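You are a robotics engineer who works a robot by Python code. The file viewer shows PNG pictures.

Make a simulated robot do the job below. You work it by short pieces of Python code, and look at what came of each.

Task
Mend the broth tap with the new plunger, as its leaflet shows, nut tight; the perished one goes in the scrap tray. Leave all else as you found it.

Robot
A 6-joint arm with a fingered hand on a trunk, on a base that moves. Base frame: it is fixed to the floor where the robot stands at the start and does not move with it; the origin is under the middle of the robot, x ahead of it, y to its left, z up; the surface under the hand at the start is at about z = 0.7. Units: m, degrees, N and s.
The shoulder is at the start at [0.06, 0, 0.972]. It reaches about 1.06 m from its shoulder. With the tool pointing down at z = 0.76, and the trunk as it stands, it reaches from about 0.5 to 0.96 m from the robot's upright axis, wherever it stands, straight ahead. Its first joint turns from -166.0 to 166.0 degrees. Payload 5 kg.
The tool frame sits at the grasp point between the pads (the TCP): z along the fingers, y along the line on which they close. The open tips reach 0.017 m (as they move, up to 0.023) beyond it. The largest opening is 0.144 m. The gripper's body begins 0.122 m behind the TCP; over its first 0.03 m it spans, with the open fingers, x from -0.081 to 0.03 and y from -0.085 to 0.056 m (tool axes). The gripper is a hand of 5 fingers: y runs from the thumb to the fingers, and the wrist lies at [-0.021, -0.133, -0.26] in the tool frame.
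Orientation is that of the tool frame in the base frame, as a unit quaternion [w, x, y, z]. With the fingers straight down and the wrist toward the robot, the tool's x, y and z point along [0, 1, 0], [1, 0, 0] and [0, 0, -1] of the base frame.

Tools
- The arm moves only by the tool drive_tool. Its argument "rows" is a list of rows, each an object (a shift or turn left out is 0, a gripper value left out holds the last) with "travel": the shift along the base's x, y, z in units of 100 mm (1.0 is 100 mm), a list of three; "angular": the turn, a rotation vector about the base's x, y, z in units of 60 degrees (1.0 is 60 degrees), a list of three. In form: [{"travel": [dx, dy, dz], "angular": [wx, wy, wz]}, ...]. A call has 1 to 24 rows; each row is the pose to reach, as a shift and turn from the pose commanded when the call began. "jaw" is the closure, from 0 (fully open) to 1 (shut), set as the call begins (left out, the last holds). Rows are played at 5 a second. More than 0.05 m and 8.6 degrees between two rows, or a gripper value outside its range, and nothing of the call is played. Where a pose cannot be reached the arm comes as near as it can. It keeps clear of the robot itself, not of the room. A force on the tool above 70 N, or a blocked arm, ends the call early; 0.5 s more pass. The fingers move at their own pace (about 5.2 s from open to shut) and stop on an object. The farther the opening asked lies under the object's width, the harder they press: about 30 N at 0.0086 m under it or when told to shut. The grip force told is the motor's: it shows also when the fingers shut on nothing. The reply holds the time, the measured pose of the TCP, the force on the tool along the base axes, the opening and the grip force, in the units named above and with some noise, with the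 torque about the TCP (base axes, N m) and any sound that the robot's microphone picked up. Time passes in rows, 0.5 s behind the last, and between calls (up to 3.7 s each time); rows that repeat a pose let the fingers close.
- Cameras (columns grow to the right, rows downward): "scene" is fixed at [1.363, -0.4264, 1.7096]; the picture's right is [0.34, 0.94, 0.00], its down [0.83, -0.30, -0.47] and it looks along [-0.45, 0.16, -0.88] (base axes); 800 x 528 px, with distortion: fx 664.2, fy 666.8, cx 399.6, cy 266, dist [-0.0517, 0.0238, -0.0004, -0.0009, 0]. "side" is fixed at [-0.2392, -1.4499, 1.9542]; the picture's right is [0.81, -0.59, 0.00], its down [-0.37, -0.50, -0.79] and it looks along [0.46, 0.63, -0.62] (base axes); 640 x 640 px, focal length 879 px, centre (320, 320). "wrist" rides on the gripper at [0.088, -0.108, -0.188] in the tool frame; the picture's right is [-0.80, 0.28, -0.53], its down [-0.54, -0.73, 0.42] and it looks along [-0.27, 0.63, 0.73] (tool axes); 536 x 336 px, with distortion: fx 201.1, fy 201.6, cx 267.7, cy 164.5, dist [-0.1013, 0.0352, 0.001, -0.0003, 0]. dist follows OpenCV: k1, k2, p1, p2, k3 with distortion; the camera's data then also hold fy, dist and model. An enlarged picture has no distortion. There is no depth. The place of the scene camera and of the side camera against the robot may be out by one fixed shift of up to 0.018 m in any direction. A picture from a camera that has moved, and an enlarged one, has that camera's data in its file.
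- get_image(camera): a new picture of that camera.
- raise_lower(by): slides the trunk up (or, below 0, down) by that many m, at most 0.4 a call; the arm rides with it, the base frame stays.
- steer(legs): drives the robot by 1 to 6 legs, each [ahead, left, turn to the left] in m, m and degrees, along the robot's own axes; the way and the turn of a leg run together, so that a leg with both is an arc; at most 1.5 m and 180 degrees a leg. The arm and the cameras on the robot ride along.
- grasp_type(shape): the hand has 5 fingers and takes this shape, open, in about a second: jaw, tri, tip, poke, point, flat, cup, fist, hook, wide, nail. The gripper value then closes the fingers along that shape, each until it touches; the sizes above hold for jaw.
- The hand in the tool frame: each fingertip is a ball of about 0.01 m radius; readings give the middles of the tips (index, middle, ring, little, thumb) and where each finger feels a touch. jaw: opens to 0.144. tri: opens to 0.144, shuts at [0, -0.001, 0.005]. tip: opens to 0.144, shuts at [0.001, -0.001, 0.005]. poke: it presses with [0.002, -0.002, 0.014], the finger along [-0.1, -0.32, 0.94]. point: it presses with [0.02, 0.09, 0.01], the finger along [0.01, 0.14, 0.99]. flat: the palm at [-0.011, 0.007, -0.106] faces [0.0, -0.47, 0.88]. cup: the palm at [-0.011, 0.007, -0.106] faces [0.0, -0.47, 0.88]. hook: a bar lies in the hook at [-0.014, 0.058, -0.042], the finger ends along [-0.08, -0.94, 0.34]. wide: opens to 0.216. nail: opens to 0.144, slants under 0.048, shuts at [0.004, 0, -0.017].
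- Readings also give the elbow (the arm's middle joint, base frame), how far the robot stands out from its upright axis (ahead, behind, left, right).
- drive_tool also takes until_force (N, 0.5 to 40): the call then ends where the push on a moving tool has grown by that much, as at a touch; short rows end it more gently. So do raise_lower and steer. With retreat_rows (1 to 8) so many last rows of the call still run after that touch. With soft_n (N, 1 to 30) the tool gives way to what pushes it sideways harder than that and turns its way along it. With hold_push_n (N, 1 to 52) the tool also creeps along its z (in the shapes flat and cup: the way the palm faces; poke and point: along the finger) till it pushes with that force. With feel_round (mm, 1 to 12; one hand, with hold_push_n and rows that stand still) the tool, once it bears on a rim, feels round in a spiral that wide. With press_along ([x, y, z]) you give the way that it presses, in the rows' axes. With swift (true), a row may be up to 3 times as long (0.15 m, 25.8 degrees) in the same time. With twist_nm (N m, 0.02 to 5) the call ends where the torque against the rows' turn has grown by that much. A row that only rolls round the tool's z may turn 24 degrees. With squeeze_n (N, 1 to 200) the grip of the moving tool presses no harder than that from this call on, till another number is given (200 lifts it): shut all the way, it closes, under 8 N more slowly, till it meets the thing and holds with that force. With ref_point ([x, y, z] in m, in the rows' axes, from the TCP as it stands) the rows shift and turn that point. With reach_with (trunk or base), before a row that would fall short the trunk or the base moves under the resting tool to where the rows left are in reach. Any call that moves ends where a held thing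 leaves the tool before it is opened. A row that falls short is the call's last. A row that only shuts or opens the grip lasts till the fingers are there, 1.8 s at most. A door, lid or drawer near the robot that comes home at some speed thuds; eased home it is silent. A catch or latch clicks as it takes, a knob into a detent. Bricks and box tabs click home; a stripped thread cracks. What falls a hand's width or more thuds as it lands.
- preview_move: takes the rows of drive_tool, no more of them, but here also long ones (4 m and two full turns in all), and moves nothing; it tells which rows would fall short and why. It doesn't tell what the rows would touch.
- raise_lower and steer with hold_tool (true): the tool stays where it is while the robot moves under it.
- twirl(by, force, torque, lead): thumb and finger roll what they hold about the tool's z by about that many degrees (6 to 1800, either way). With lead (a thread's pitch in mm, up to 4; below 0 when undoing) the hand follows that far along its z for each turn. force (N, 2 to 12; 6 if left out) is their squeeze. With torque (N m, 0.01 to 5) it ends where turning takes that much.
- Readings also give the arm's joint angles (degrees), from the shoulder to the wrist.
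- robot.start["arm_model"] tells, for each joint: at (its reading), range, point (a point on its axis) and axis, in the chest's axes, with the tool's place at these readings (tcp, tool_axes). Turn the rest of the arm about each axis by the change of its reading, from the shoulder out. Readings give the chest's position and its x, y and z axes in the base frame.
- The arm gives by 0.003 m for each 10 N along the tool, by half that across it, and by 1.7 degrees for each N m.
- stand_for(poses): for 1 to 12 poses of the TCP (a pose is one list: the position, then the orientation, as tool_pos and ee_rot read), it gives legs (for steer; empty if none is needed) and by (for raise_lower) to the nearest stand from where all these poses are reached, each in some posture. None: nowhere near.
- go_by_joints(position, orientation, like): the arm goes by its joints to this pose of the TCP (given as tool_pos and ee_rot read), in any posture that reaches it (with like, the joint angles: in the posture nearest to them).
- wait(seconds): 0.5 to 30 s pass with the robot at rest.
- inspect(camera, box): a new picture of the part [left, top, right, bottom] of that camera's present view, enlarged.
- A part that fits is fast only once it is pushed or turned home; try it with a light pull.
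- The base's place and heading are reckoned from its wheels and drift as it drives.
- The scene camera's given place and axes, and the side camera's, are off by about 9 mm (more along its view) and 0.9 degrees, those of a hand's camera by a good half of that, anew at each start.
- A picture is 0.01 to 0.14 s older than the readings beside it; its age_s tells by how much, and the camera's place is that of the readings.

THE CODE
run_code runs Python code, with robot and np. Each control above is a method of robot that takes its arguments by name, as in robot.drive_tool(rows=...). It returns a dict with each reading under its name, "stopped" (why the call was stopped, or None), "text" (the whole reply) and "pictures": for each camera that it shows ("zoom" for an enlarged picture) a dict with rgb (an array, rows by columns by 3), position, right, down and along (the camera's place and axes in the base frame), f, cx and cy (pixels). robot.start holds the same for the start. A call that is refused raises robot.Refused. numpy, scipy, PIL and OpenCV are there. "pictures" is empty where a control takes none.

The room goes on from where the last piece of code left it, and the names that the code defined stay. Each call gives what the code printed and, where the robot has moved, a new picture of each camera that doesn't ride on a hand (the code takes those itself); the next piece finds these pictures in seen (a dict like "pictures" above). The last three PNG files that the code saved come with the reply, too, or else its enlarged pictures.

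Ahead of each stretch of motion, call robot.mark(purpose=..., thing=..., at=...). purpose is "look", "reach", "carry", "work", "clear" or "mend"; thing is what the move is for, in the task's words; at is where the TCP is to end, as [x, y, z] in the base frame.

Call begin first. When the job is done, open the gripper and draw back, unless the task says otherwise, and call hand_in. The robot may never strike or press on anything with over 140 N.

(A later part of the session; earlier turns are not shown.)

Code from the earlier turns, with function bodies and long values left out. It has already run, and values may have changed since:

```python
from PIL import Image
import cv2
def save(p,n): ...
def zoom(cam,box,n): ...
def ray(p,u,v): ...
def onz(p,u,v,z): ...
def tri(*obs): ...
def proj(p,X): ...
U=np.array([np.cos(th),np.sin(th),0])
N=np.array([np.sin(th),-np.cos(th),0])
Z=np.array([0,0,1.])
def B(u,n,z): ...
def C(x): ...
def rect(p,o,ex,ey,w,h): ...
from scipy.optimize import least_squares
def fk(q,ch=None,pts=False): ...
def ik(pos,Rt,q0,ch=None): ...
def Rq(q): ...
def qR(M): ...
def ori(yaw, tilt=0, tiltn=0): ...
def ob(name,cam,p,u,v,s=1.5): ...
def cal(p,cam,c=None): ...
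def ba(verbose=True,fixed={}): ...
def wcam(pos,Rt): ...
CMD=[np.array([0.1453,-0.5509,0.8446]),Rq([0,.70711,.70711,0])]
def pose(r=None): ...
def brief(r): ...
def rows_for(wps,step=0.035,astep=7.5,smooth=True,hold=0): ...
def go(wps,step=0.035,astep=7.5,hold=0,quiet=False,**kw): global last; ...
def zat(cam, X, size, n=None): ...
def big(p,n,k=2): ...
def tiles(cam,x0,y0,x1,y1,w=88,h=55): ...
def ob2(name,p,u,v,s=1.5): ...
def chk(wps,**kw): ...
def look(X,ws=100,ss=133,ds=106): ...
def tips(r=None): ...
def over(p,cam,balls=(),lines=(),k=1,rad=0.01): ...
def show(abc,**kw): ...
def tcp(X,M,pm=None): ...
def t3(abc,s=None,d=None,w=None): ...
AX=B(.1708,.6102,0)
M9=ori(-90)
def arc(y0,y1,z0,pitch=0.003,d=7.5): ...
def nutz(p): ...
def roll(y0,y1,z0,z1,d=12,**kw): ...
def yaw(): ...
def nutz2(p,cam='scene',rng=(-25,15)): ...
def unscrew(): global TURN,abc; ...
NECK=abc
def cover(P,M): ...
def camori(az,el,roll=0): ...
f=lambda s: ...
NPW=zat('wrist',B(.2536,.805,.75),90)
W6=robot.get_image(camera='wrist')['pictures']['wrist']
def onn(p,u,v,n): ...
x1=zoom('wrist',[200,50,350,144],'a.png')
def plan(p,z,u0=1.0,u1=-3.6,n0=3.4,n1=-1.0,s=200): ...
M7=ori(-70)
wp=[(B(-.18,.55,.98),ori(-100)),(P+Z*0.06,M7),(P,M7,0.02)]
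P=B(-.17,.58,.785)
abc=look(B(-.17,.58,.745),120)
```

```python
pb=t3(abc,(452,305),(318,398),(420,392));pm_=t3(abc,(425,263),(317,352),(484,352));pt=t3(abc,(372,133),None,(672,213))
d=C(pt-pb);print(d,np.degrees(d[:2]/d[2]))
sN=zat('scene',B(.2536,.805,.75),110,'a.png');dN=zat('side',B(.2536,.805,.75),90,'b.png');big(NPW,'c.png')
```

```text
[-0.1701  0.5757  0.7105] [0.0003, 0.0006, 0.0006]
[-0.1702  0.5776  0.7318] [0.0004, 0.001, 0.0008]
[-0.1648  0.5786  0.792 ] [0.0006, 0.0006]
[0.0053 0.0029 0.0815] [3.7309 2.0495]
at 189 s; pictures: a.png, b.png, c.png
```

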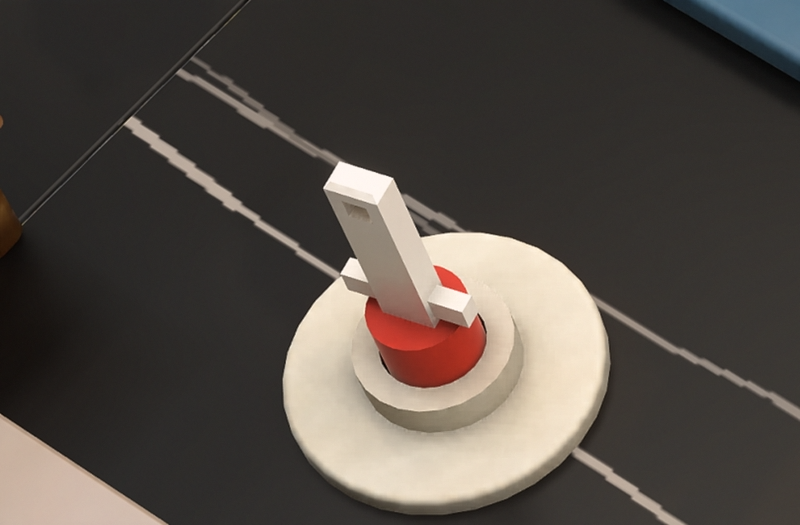

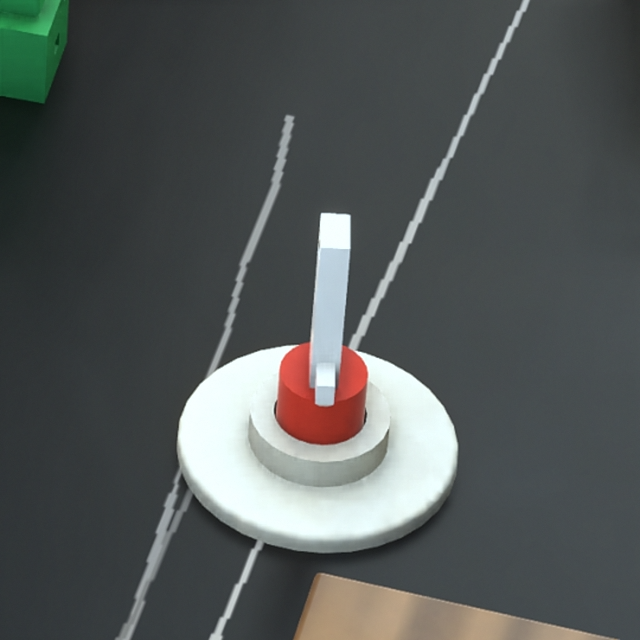

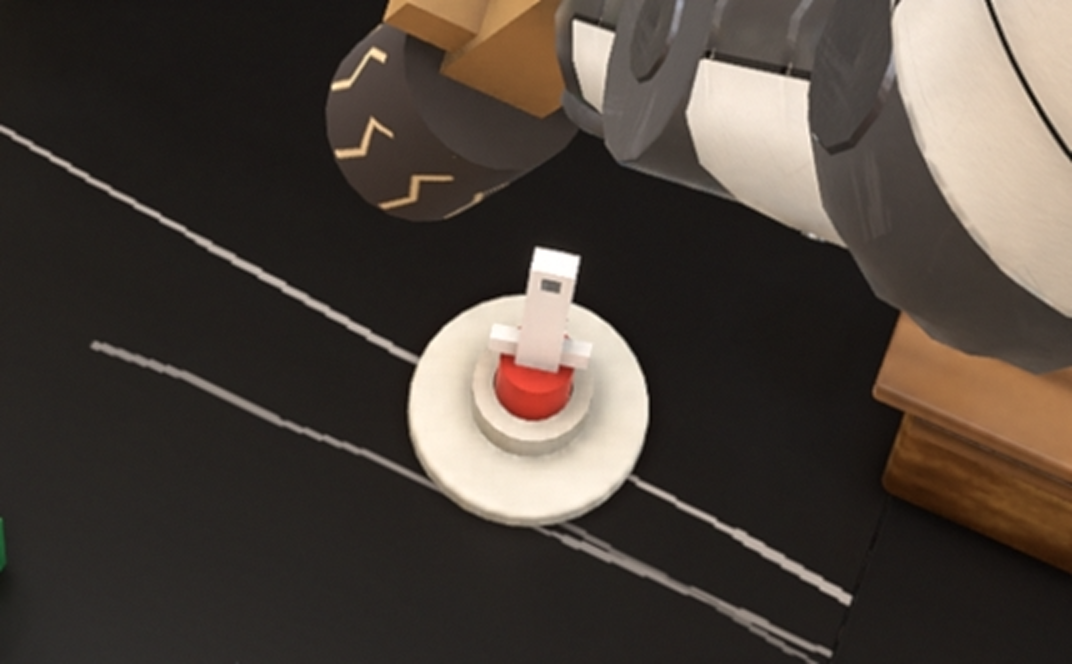

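```python
nn=(sN,dN,NPW)
l1=t3(nn,(469,303),None,(492,331));l2=t3(nn,(347,265),(325,391),(591,348));NPT=t3(nn,(361,179),(336,229),(556,260))
d=C(l1-l2);NY=np.degrees(np.arctan2(-d[1],d[0]));print(d,NY)
d=C(onz(cal(sN,'scene'),469,303,.738)-onz(cal(sN,'scene'),347,265,.738));print(d,np.degrees(np.arctan2(-d[1],d[0])))
M7b=ori(-70,2,3)
go([(B(-.17,.58,.779),M7b),(B(-.17,.58,.770),M7b)],step=0.002,astep=1.5,until_force=2.5)
abc=look(B(-.17,.58,.735),120);show(abc,balls=tips()[[0,4]])
```

```text
[0.2691 0.8006 0.7419] [0.0005, 0.0005]
[0.2374 0.8092 0.7419] [0.0005, 0.0006, 0.0008]
[0.2537 0.8049 0.787 ] [0.0004, 0.0005, 0.0004]
[ 0.0317 -0.0087 -0.    ] 15.330306025317759
[ 0.032  -0.0082  0.    ] 14.393741501888487
t 190.4 unz [-0.1697  0.5811  0.7779] cmd [-0.1697  0.5811  0.7779] F [ 0.9 -1.2  0.6] T [ 0.02 -0.03  0.01] w 0.0028 g 16.5 stop stopped in row 6: the force on the tool changed by as much as was asked; the commanded pose now lies on the row's line, as far along as the tool got
  idx [0.0021 0.0101 0.0059] thb [ 0.0001 -0.0109  0.0042] -> [-0.164   0.59    0.7726] [-0.1731  0.5709  0.7732] q [90.1, 24.5, 0.0, 107.7, 46.1, 46.2, -110.6] rot err [0. 0. 0.]
   ['touch: [[0.0009, 0.0034, 0.0062], -, -, -, [0.001, -0.0044, 0.0045]]', "joints allow a turn about the tool's z of: [30.0, -70.0]", "stopped in row 6: the force on the tool changed by as much as was asked; the commanded pose now lies on the row's line, as far along as the tool got"]
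at 190 s; pictures: scene, side, a.png, b.png, c.png
```

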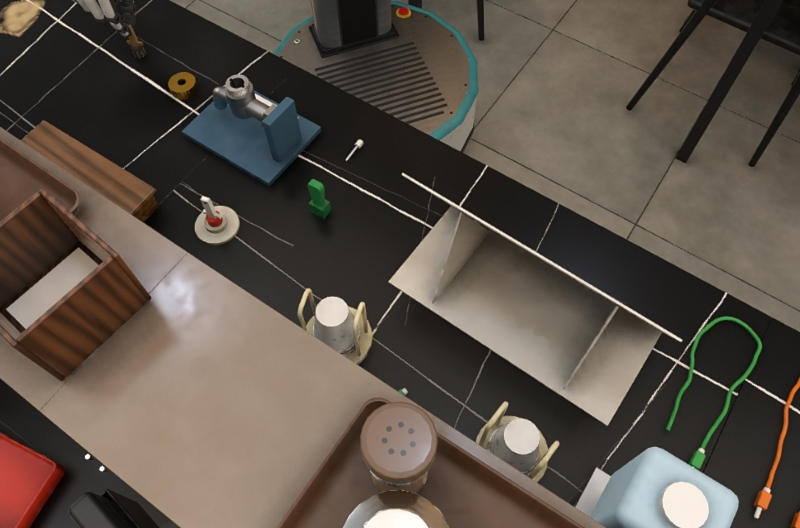

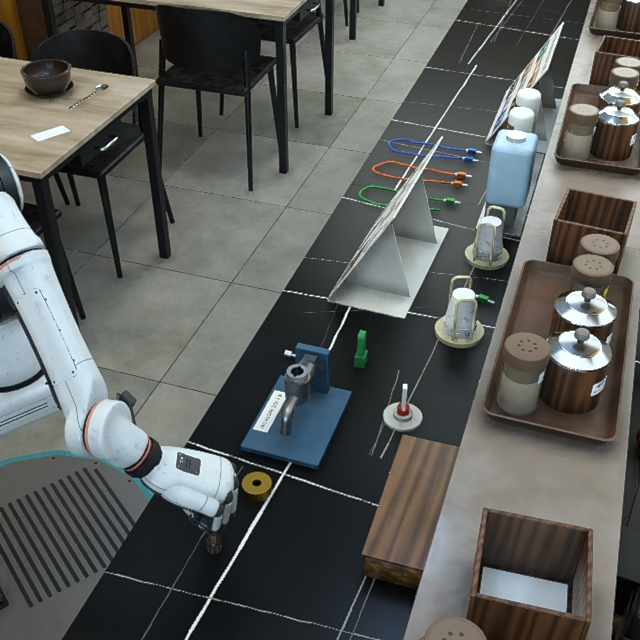

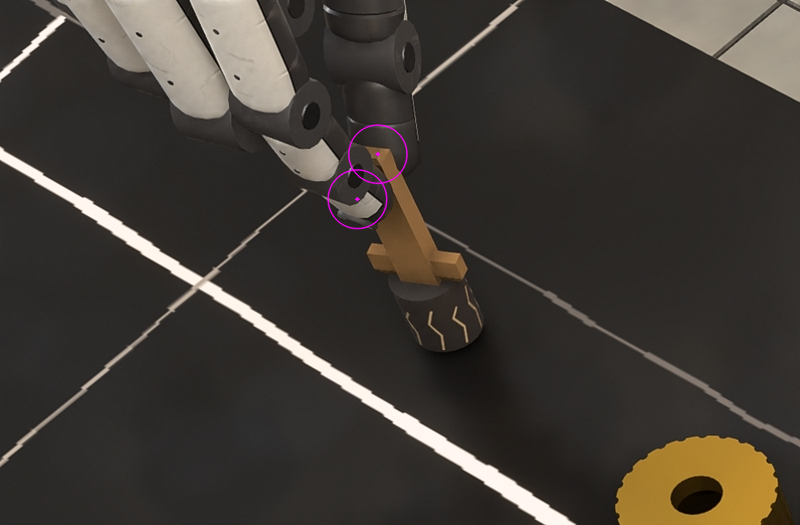

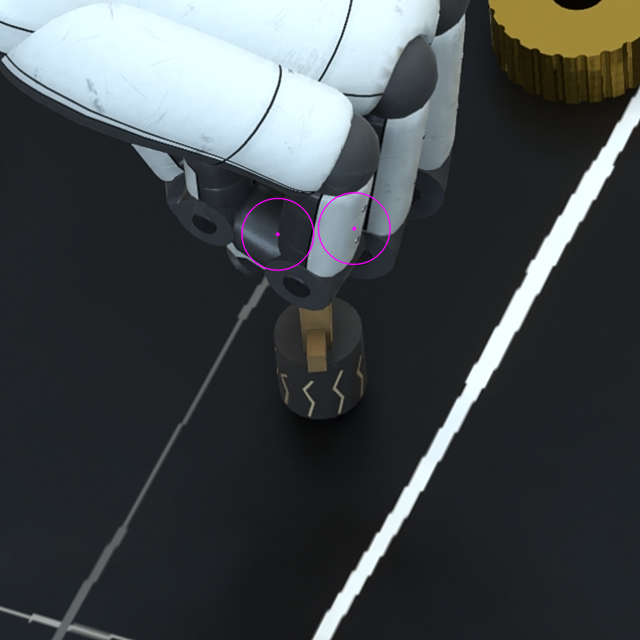

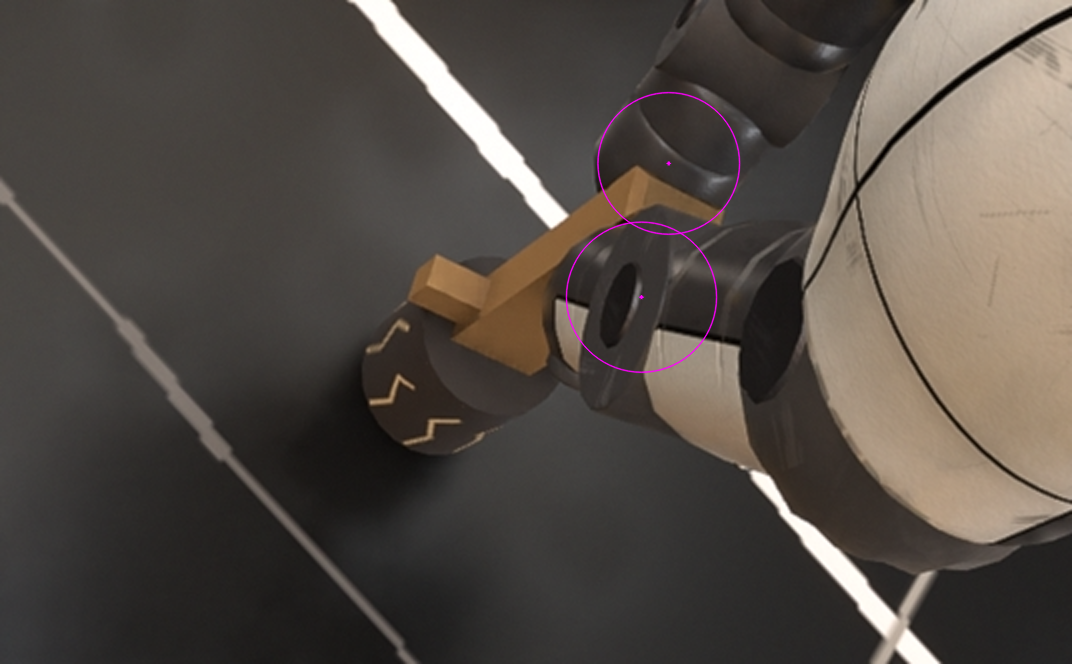

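```python
robot.mark(purpose='clear',thing='perished plunger',at=(CMD[0]+Z*0.05).tolist())
go([(CMD[0],None)],jaw=0.76,quiet=True)
M5=ori(-75);PM=np.array([0.0008,-0.0005,0.005]);P=tcp(B(.2535,.8049,.7768),M5)
robot.mark(purpose='reach',thing='new plunger',at=P.tolist())
go([(CMD[0]+Z*0.045,None,0.018),(B(-.08,.66,.87),M5),(B(.10,.76,.88),M5),(P+Z*0.05-U*0.015,M5),(P+Z*0.025,M5,0.02),(P,M5,0.01)],step=0.04)
abc=look(B(.2535,.805,.76),120);show(abc,balls=tips()[[0,4]])
```

```text
t 196.7 unz [0.2536 0.8057 0.7814] cmd [0.2529 0.8056 0.7818] F [0.6 0.  0.9] T [-0.03 -0.01 -0.02] w 0.0345 g 0.1 stop None
  idx [-0.0006  0.0281  0.0055] thb [ 0.0001 -0.0293  0.0038] -> [0.2604 0.833  0.776 ] [0.2461 0.7774 0.7775] q [41.9, 45.3, 0.0, 71.6, -4.5, 29.9, -12.3] rot err [-0.2 -0.   0.1]
   ["joints allow a turn about the tool's z of: [0.0, 0.0]"]
at 197 s; pictures: scene, side, a.png, b.png, c.png
```

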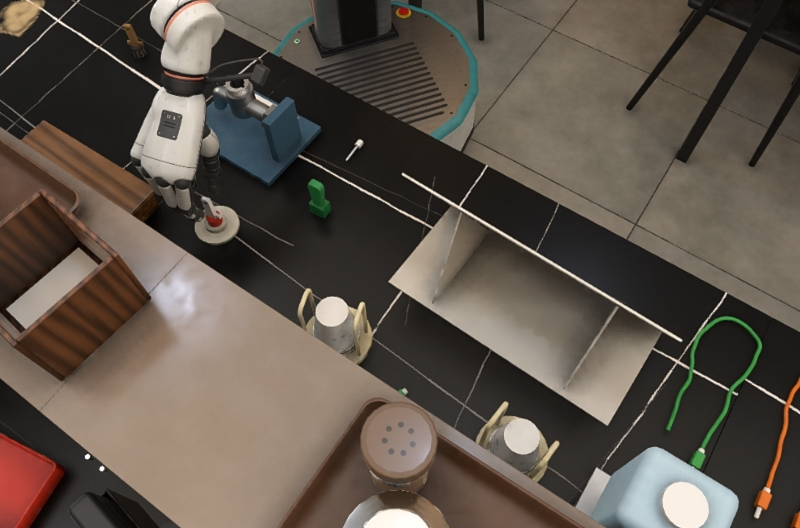

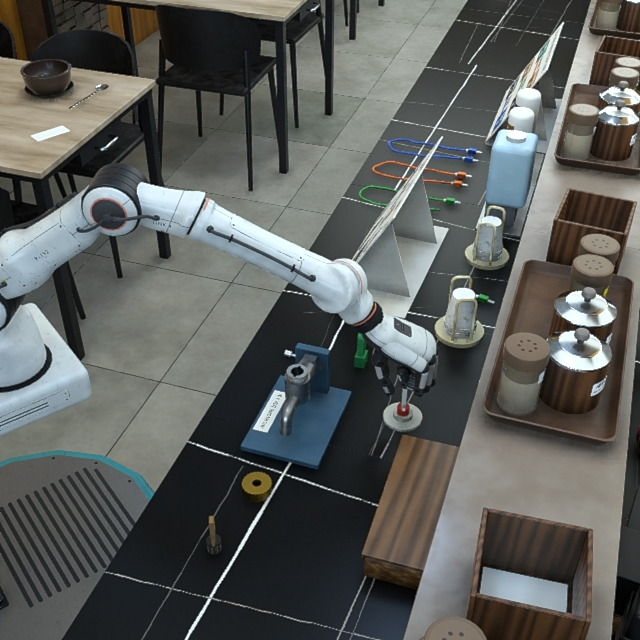

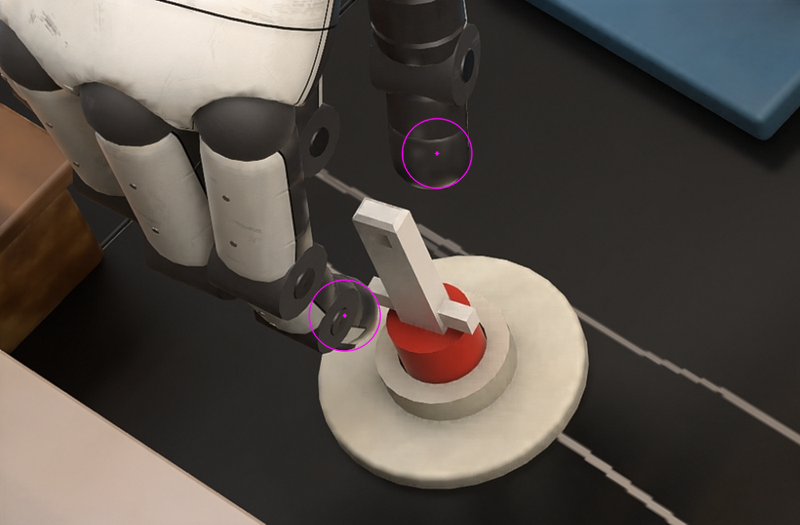

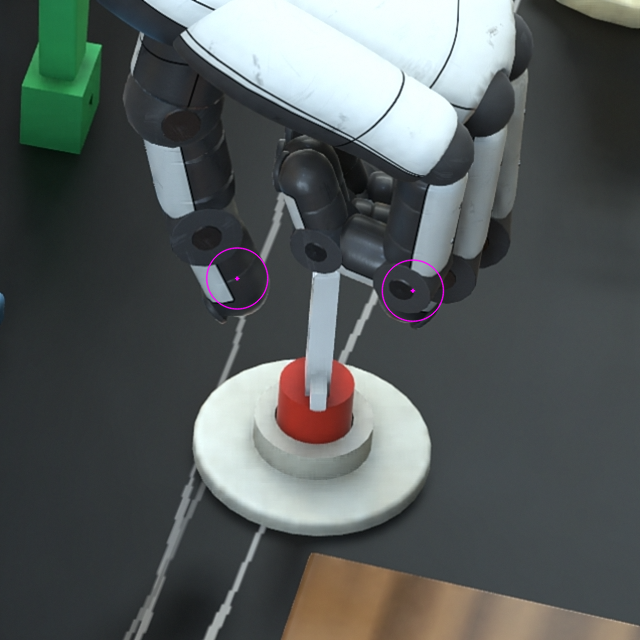

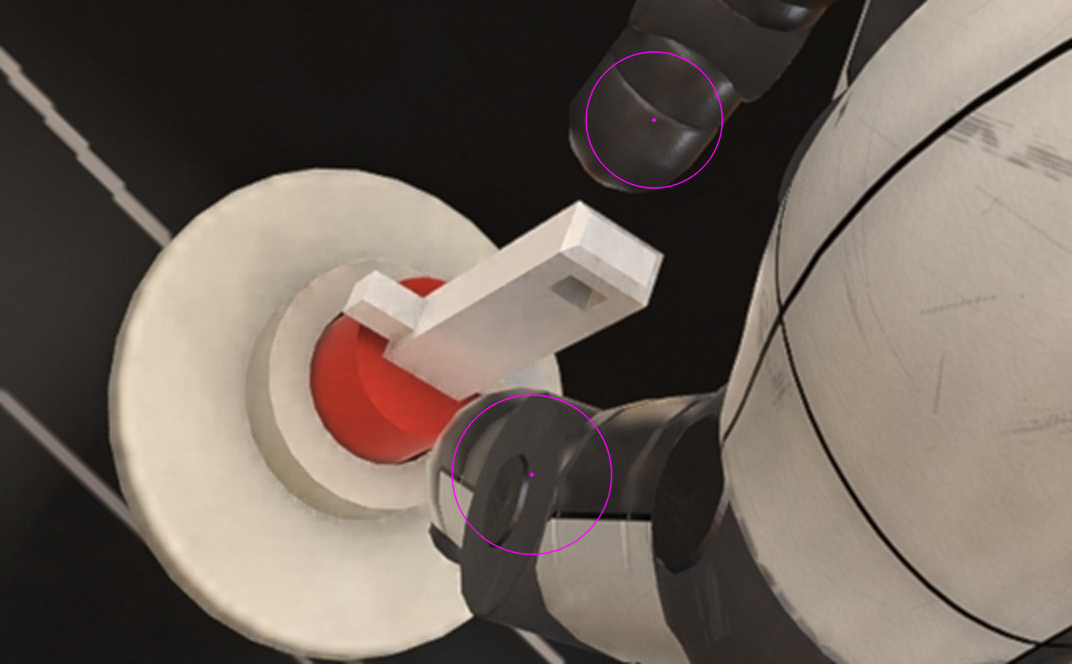

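```python
NEW0=abc;NEW0pose=pose()
go([(CMD[0],None)],jaw=1,squeeze_n=14,hold=1)
P=B(.1705,.6105,.925)
robot.mark(purpose='carry',thing='new plunger',at=B(.1705,.6105,.862).tolist())
go([(CMD[0]+Z*0.03,None,0.008),(B(.245,.785,.90),ori(-78)),(B(.205,.69,.945),ori(-86)),(P+B(0.004,0.012,0.015),M9),(P,M9,0.01)],step=0.03,hold=1)
abc=look(AX+Z*.865,130);show(abc)
```

```text
t 198.8 unz [0.2526 0.8054 0.7806] cmd [0.2529 0.8056 0.7818] F [0.4 0.3 0.2] T [-0.03  0.03 -0.03] w 0.0022 g 14.1 stop None
  idx [0.0028 0.0094 0.0053] thb [-0.0004 -0.0153  0.0034] -> [0.2578 0.8138 0.7753] [0.2483 0.7907 0.7771] q [41.9, 45.2, 0.0, 71.8, -4.3, 29.7, -12.4] rot err [-0.2 -0.   0.1]
   ['mean force: [0.17, 0.09, 0.13]', 'touch: [[0.0016, 0.0021, 0.0058], -, -, -, [-0.0002, -0.0062, 0.0044]]', "joints allow a turn about the tool's z of: [0.0, 0.0]"]
t 203.0 unz [0.171  0.6092 0.9228] cmd [0.1705 0.6105 0.925 ] F [-0.  -0.3 -0.5] T [0.01 0.02 0.  ] w 0.0027 g 13.9 stop None
  idx [0.0031 0.0088 0.007 ] thb [ 0.0007 -0.0131  0.0037] -> [0.1742 0.618  0.9158] [0.1717 0.5961 0.919 ] q [42.0, 3.9, 0.0, 111.2, -24.1, 33.8, 15.0] rot err [-0.3  0.   0.2]
   ['touch: [[0.0015, 0.0018, 0.0055], -, -, -, [0.0004, -0.0065, 0.0037]]', "joints allow a turn about the tool's z of: [140.0, 0.0]"]
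at 203 s; pictures: scene, side, a.png, b.png, c.png
```

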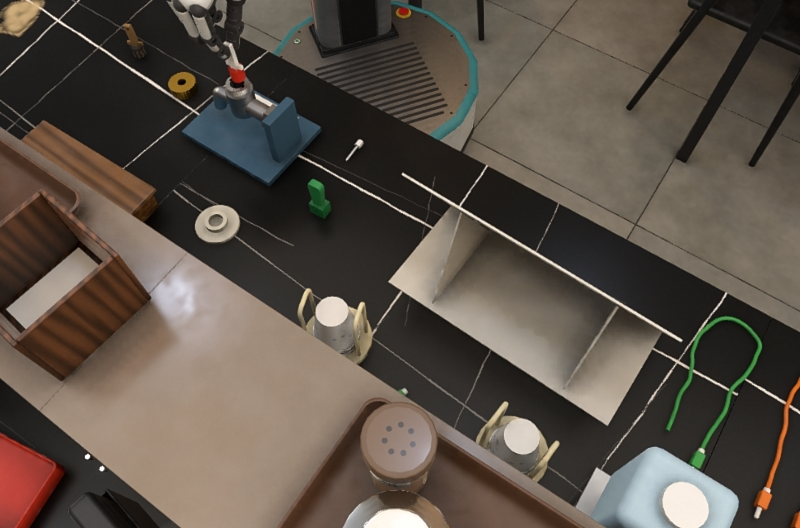

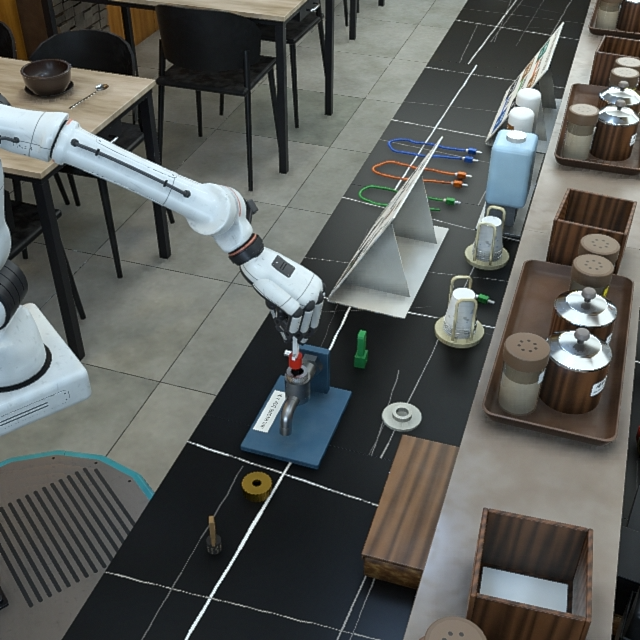

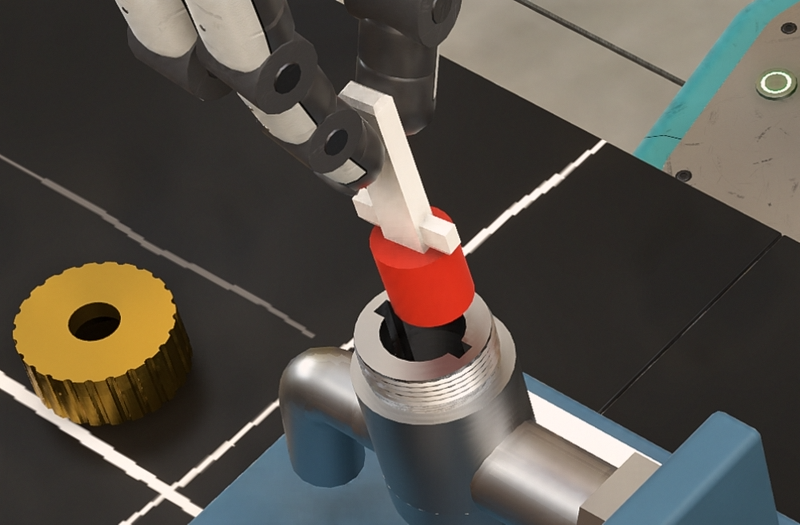

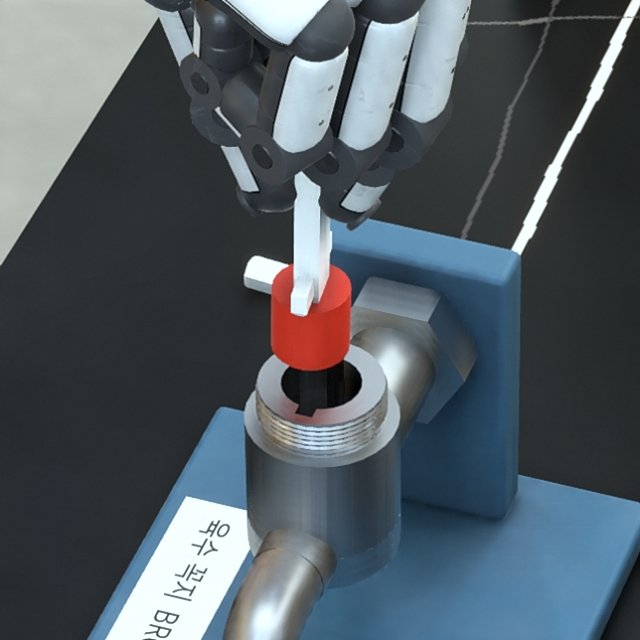

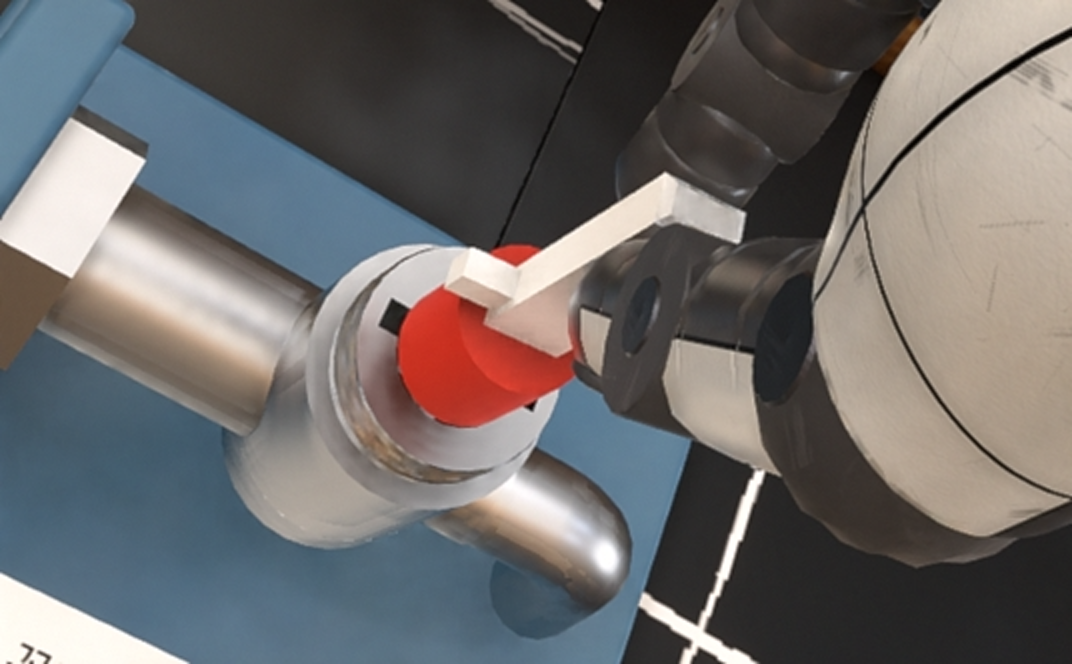

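```python
def hb(w): return ((w[0]+.5)/2-.5,(w[1]+.5)/2-.5)
def local(abc,X,px):
    out=[]
    for p,cam,uv in zip(abc,('scene','side','wrist'),px):
        q=cal(p,cam)
        if uv is not None:
            o,d=ray(q,*(hb(uv) if cam=='wrist' else uv));e=(X-o)-d*((X-o)@d);q['position']=q['position']+e;print(cam,'shift',(C(e)*1000).round(1))
        out.append(q)
    return out
NECKC=AX+Z*.8388
L=local(abc,NECKC,[(423,330),(321.5,381.5),(461.5,354.5)])
def tl(L,s=None,d=None,w=None):
    o=[(q,*(hb(uv) if i==2 else uv)) for i,(q,uv) in enumerate(zip(L,(s,d,w))) if uv]
    x,e=tri(*o);print(C(x),e);return x
ang=np.linspace(0,2*np.pi,48,endpoint=False);DIR=np.stack([np.cos(ang),np.sin(ang)],1)
def fitcyl(L,maskf,x0):
    sup=[]
    for q in L:
        m=maskf(np.asarray(q['rgb']).astype(float)).astype(np.uint8);m=cv2.morphologyEx(m,cv2.MORPH_OPEN,np.ones((3,3),np.uint8))
        c=proj(q,x0[:3]+Z*x0[6]/2)[0];rr=q['f']*2*x0[5]/np.linalg.norm(x0[:3]-q['position'])
        pts=np.argwhere(m)[:,::-1];pts=pts[np.linalg.norm(pts-c,axis=1)<rr];sup.append((pts@DIR.T).max(0)+.3)
    def model(x):
        ax=Z+U*x[3]+N*x[4];ax/=np.linalg.norm(ax);e1=np.cross(N,ax);e1/=np.linalg.norm(e1);e2=np.cross(ax,e1)
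        c=x[:3]+x[5]*(DIR[:,:1]*e1+DIR[:,1:]*e2);return np.vstack([c,c+ax*x[6]])
    f=lambda x:np.concatenate([(proj(q,model(x))@DIR.T).max(0)-s for q,s in zip(L,sup)])
    s=least_squares(f,x0,loss='soft_l1',x_scale=[.001]*3+[.02]*2+[.001]*2);s=least_squares(f,s.x,loss='cauchy',x_scale=[.001]*3+[.02]*2+[.001]*2)
    print('base',C(s.x[:3]),'lean',np.degrees(s.x[3:5]).round(1),'r,h',s.x[5:],'res',np.median(abs(s.fun)).round(2));return s.x
red=lambda im:(im[...,0]>110)&(im[...,0]>2.2*im[...,1])
x=fitcyl(L,red,np.r_[AX+Z*.85,0,0,.0115,.022])
top=tl(L,(365,95),None,(702,203))
e1=tl(L,(452,231),None,(468,262));e2=tl(L,(357,194),(299,304),None);print(C(e1-e2))
sb=tl(L,(422,252),None,None) if 0 else None
zt=x[2]+x[6]
for q,p1,p2 in ((L[0],(422,252),(385,235)),(L[2],hb((485,321)),hb((558,356))),(L[0],(447,237),(352,199))):
    d=C(onz(q,*p1,zt)-onz(q,*p2,zt));print(d,np.degrees(np.arctan2(-d[1],d[0])))
```

```text
scene shift [ 0.2  0.3 -0.3]
side shift [-0.5  0.4 -0.7]
wrist shift [-2.7  0.9  1.2]
base [0.1741 0.6053 0.8508] lean [-1.1  2.6] r,h [0.0124 0.0232] res 0.57
[0.1748 0.6083 0.9309] [0.0002, 0.0002]
[0.19   0.6046 0.885 ] [0.0003, 0.0003]
[0.1562 0.608  0.8828] [0.0007, 0.0007]
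[ 0.0339 -0.0035  0.0023]
[ 0.0134 -0.0009  0.    ] 3.691982666713219
[ 0.0141 -0.001   0.    ] 3.9778552252032453
[ 0.0332 -0.0039  0.    ] 6.693192397115227
at 203 s; pictures: none, as the robot has not moved
```

```python
def shift_obj(Xnow,Xto,Mnew):
    p_,M=CMD[0],CMD[1];loc=M.T@(Xnow-p_);return Xto-Mnew@loc
Mi=ori(-94.5,2.2,0.3)
go([(shift_obj(x[:3],AX+Z*.8425,Mi),Mi)],step=0.004,astep=2,hold=1)
abc=look(AX+Z*.865,130);show(abc)
```

```text
t 204.1 unz [0.1677 0.6113 0.9165] cmd [0.1664 0.6122 0.9168] F [ 0.2 -0.2  0.3] T [-0.01 -0.01  0.01] w 0.0027 g 14.2 stop None
  idx [0.0031 0.0088 0.007 ] thb [ 0.0007 -0.0131  0.0037] -> [0.1702 0.6206 0.9099] [0.1694 0.5984 0.9122] q [40.9, 3.3, 0.0, 113.9, -33.4, 31.1, 29.6] rot err [-0.3 -0.2  0.1]
   ['touch: [[0.0019, 0.0016, 0.0061], -, -, -, [0.0015, -0.0057, 0.0044]]', "joints allow a turn about the tool's z of: [150.0, 0.0]"]
at 204 s; pictures: scene, side, a.png, b.png, c.png
```

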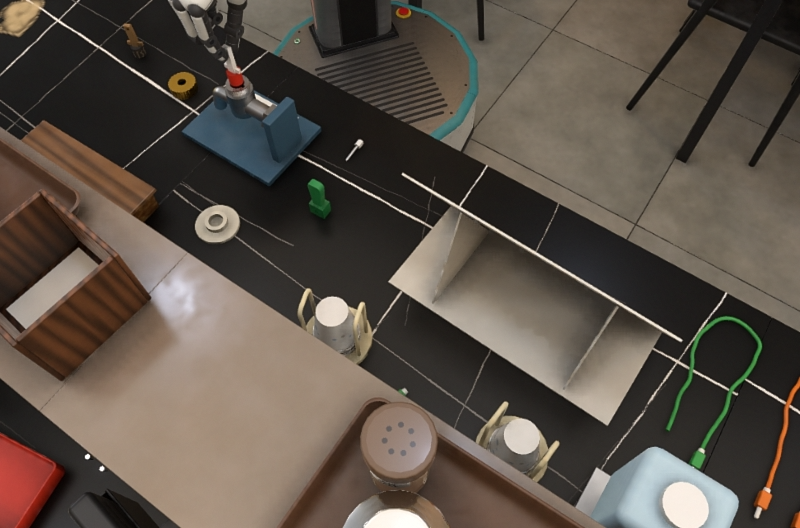

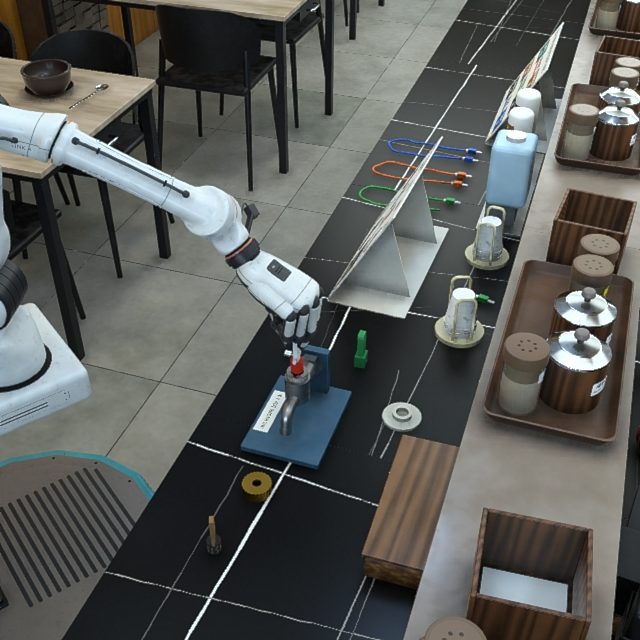

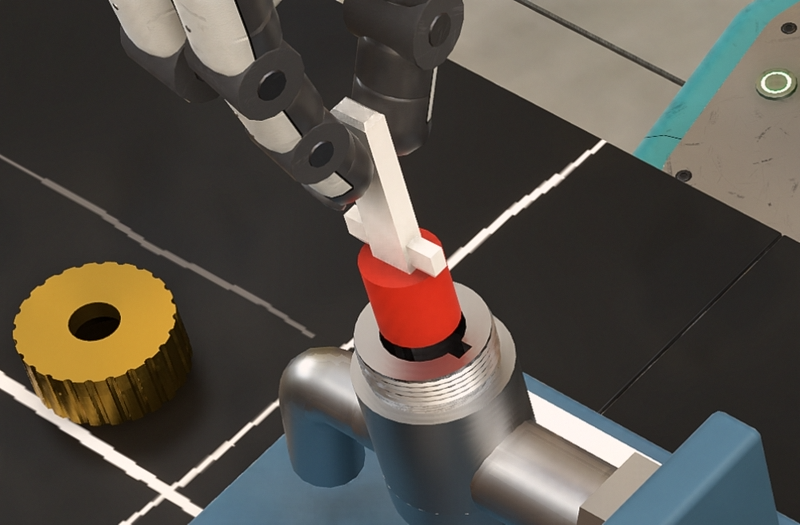

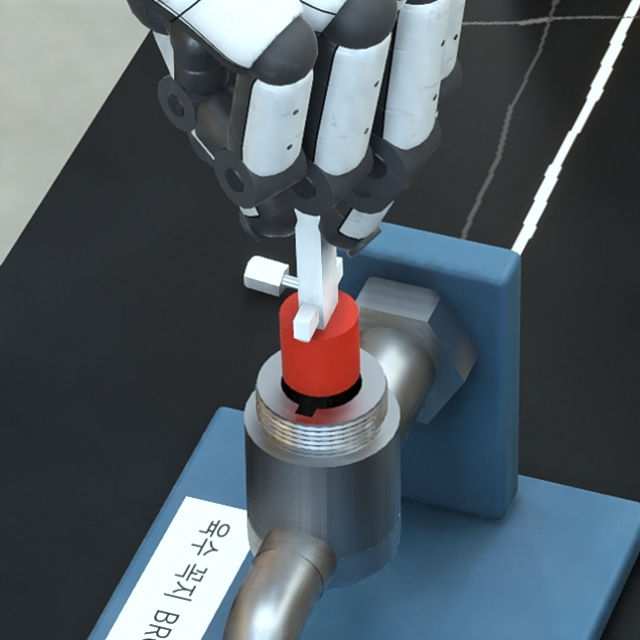

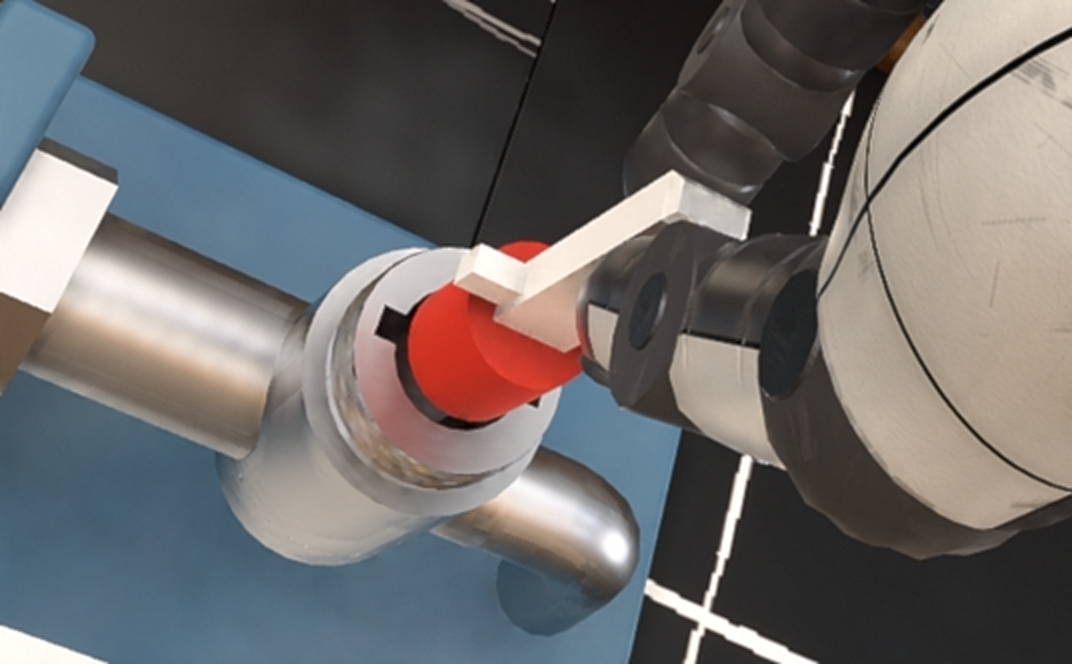

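```python
L=local(abc,NECKC,[(423,330),(321.5,381.5),(462,356)])
x=fitcyl(L,red,np.r_[AX+Z*.843,0,0,.012,.023])
top=tl(L,(357,112),None,(708,200));print('lean',np.degrees(C(top-x[:3])[:2]/.08))
zt=x[2]+x[6]
for q,p1,p2 in ((L[0],(409,275),(374,257)),(L[2],hb((494,317)),hb((568,352))),(L[0],(433,260),(344,213))):
    d=C(onz(q,*p1,zt)-onz(q,*p2,zt));print(d,np.degrees(np.arctan2(-d[1],d[0])))
```

```text
scene shift [ 0.2  0.3 -0.3]
side shift [-0.5  0.4 -0.7]
wrist shift [-0.9  0.1  0.3]
base [0.1708 0.61   0.8441] lean [-1.1 -0.5] r,h [0.0126 0.0232] res 0.89
[0.1712 0.6098 0.924 ] [0.0, 0.0]
lean [ 0.3053 -0.1001]
[ 0.0132 -0.0003  0.    ] 1.1652392541390488
[0.0145 0.0001 0.    ] -0.35255075530109564
[ 0.0342 -0.0002  0.    ] 0.41788662349320743
at 204 s; pictures: none, as the robot has not moved
```

```python
go([(CMD[0]-Z*0.010,None,0.002),(CMD[0]-Z*0.061,None)],step=0.003,until_force=5)
abc=look(AX+Z*.865,130);show(abc)
```

```text
t 209.2 unz [0.1674 0.6126 0.8603] cmd [0.1674 0.6126 0.8603] F [ 0.8 -1.4  1.2] T [ 0.01 -0.   -0.02] w 0.0029 g 14.0 stop stopped in row 22: the force on the tool changed by as much as was asked; the commanded pose now lies on the row's line, as far along as the tool got
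  idx [0.0019 0.0099 0.0068] thb [ 0.0007 -0.0131  0.0037] -> [0.1685 0.6229 0.8539] [0.1691 0.5998 0.856 ] q [41.0, 7.5, 0.0, 117.6, -40.3, 23.0, 41.4] rot err [0. 0. 0.]
   ['touch: [[0.0008, 0.0034, 0.0059], -, -, -, [0.0017, -0.0047, 0.0038]]', "joints allow a turn about the tool's z of: [210.0, 0.0]", "stopped in row 22: the force on the tool changed by as much as was asked; the commanded pose now lies on the row's line, as far along as the tool got"]
at 209 s; pictures: scene, side, a.png, b.png, c.png
```

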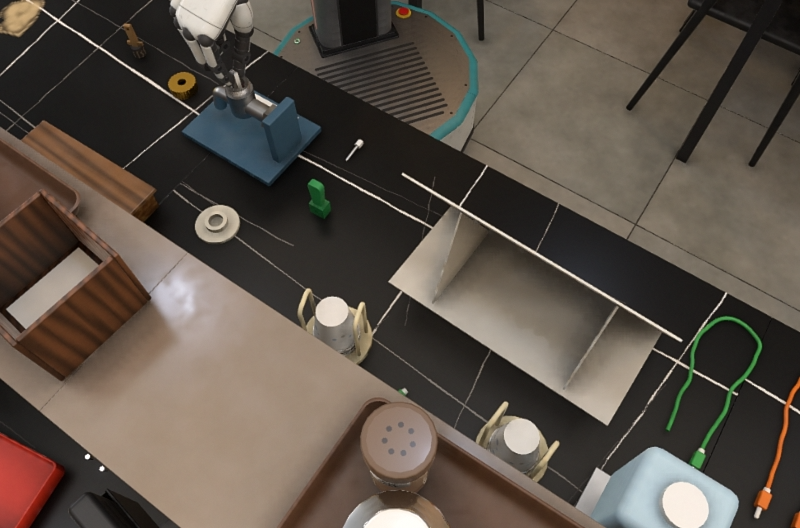

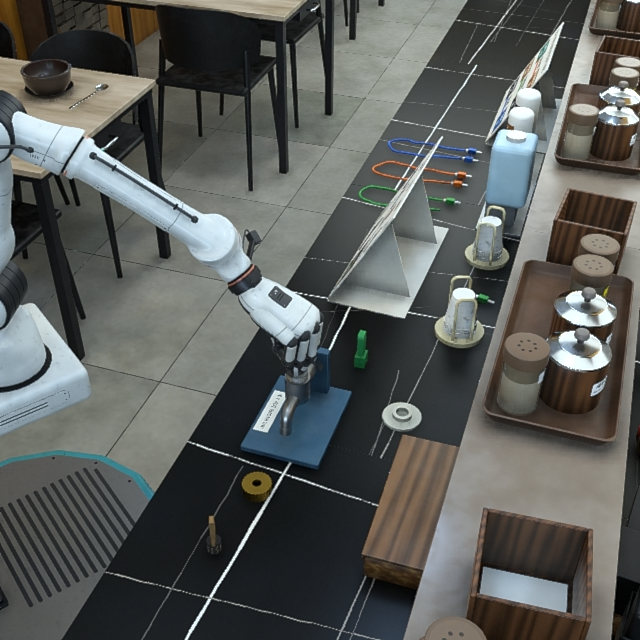

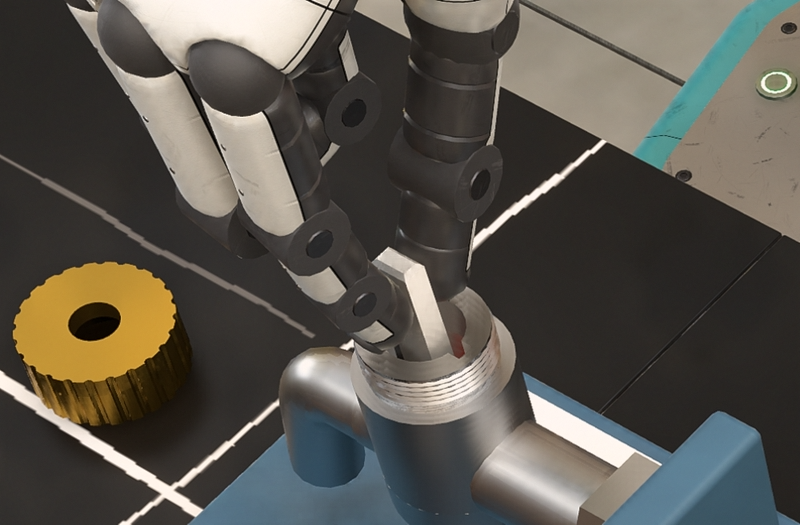

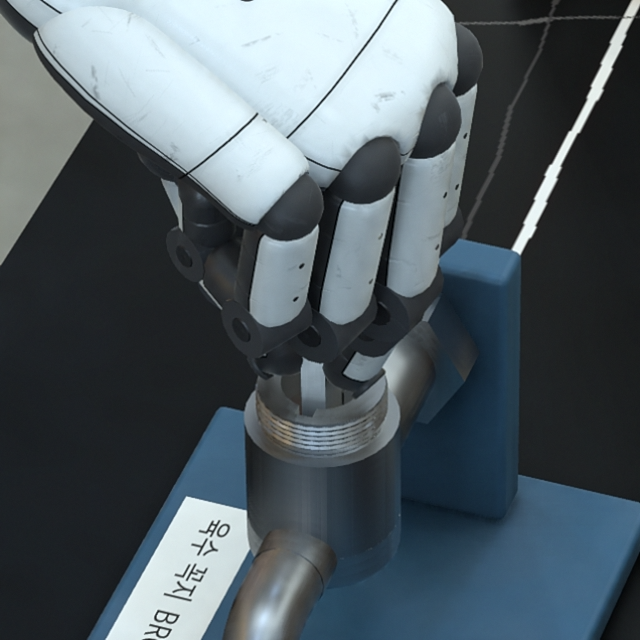

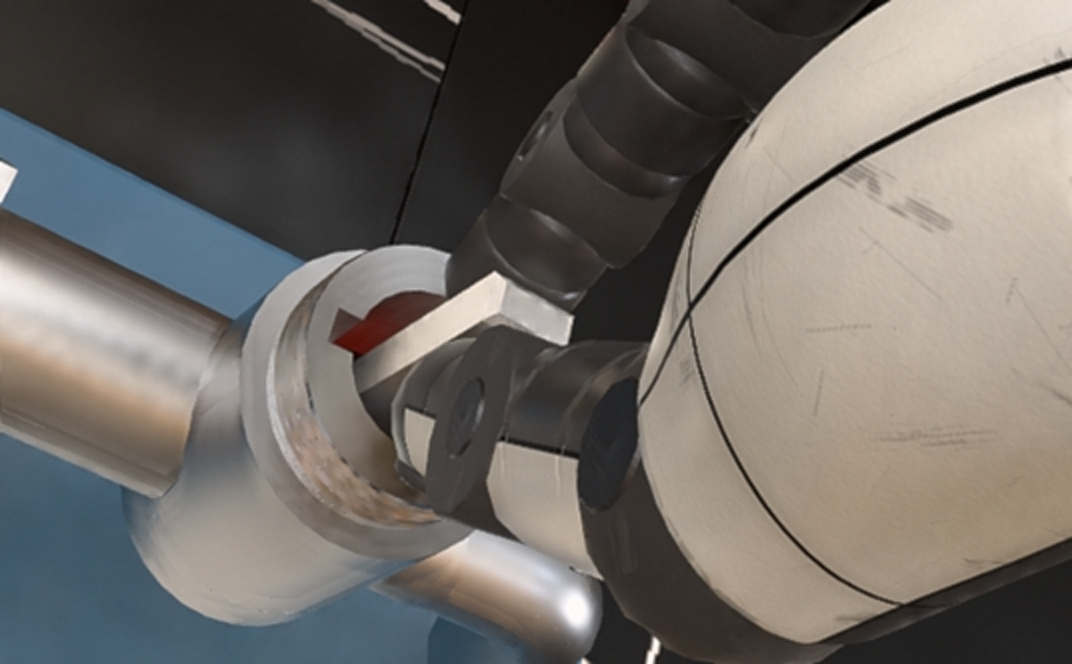

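```python
L0=local(NECK,NECKC,[(411,293.5),None,(474.75,343.25)]);tl(L0,(391,231),None,(572,285))
L=local(abc,NECKC,[(423,330),(321.5,381.5),None])
L[2]=local(abc,NECKC+U*0.0172,[None,None,(334,324)])[2]
tl(L,(399,262),None,(535,307))
print(C(onz(L0[0],391,231,.867)),C(onz(L[0],399,262,.867)))
```

```text
scene shift [ 0.3  0.5 -0.5]
wrist shift [-1.9  0.8  1.2]
[0.1712 0.6108 0.8652] [0.0001, 0.0001]
scene shift [ 0.2  0.3 -0.3]
side shift [-0.5  0.4 -0.7]
wrist shift [-0.6 -0.2  0.1]
[0.1701 0.6109 0.8671] [0.0003, 0.0003]
[0.1729 0.6119 0.867 ] [0.1704 0.6109 0.867 ]
at 209 s; pictures: none, as the robot has not moved
```

```python
robot.mark(purpose='work',thing='new plunger',at=(CMD[0]-Z*0.001).tolist())
prev=abc
go([(CMD[0]-Z*0.008-N*0.0005,None)],step=0.0015,until_force=12)
abc=look(AX+Z*.865,130);show(abc)
```

```text
t 211.1 unz [0.1675 0.6127 0.8599] cmd [0.1675 0.6127 0.8599] F [ 1.4 -0.9  2.6] T [ 0.01 -0.03  0.  ] w 0.0021 g 13.5 stop stopped in row 6: the force on the tool changed by as much as was asked; the commanded pose now lies on the row's line, as far along as the tool got
  idx [0.0019 0.0099 0.0068] thb [ 0.0007 -0.0131  0.0037] -> [0.1687 0.623  0.8536] [0.1691 0.5998 0.8556] q [41.0, 7.4, 0.0, 117.9, -40.9, 22.5, 42.2] rot err [0. 0. 0.]
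   ['touch: [[0.0017, 0.0029, 0.0046], -, -, -, [0.0012, -0.005, 0.004]]', "joints allow a turn about the tool's z of: [210.0, 0.0]", "stopped in row 6: the force on the tool changed by as much as was asked; the commanded pose now lies on the row's line, as far along as the tool got"]
at 211 s; pictures: scene, side, a.png, b.png, c.png
```

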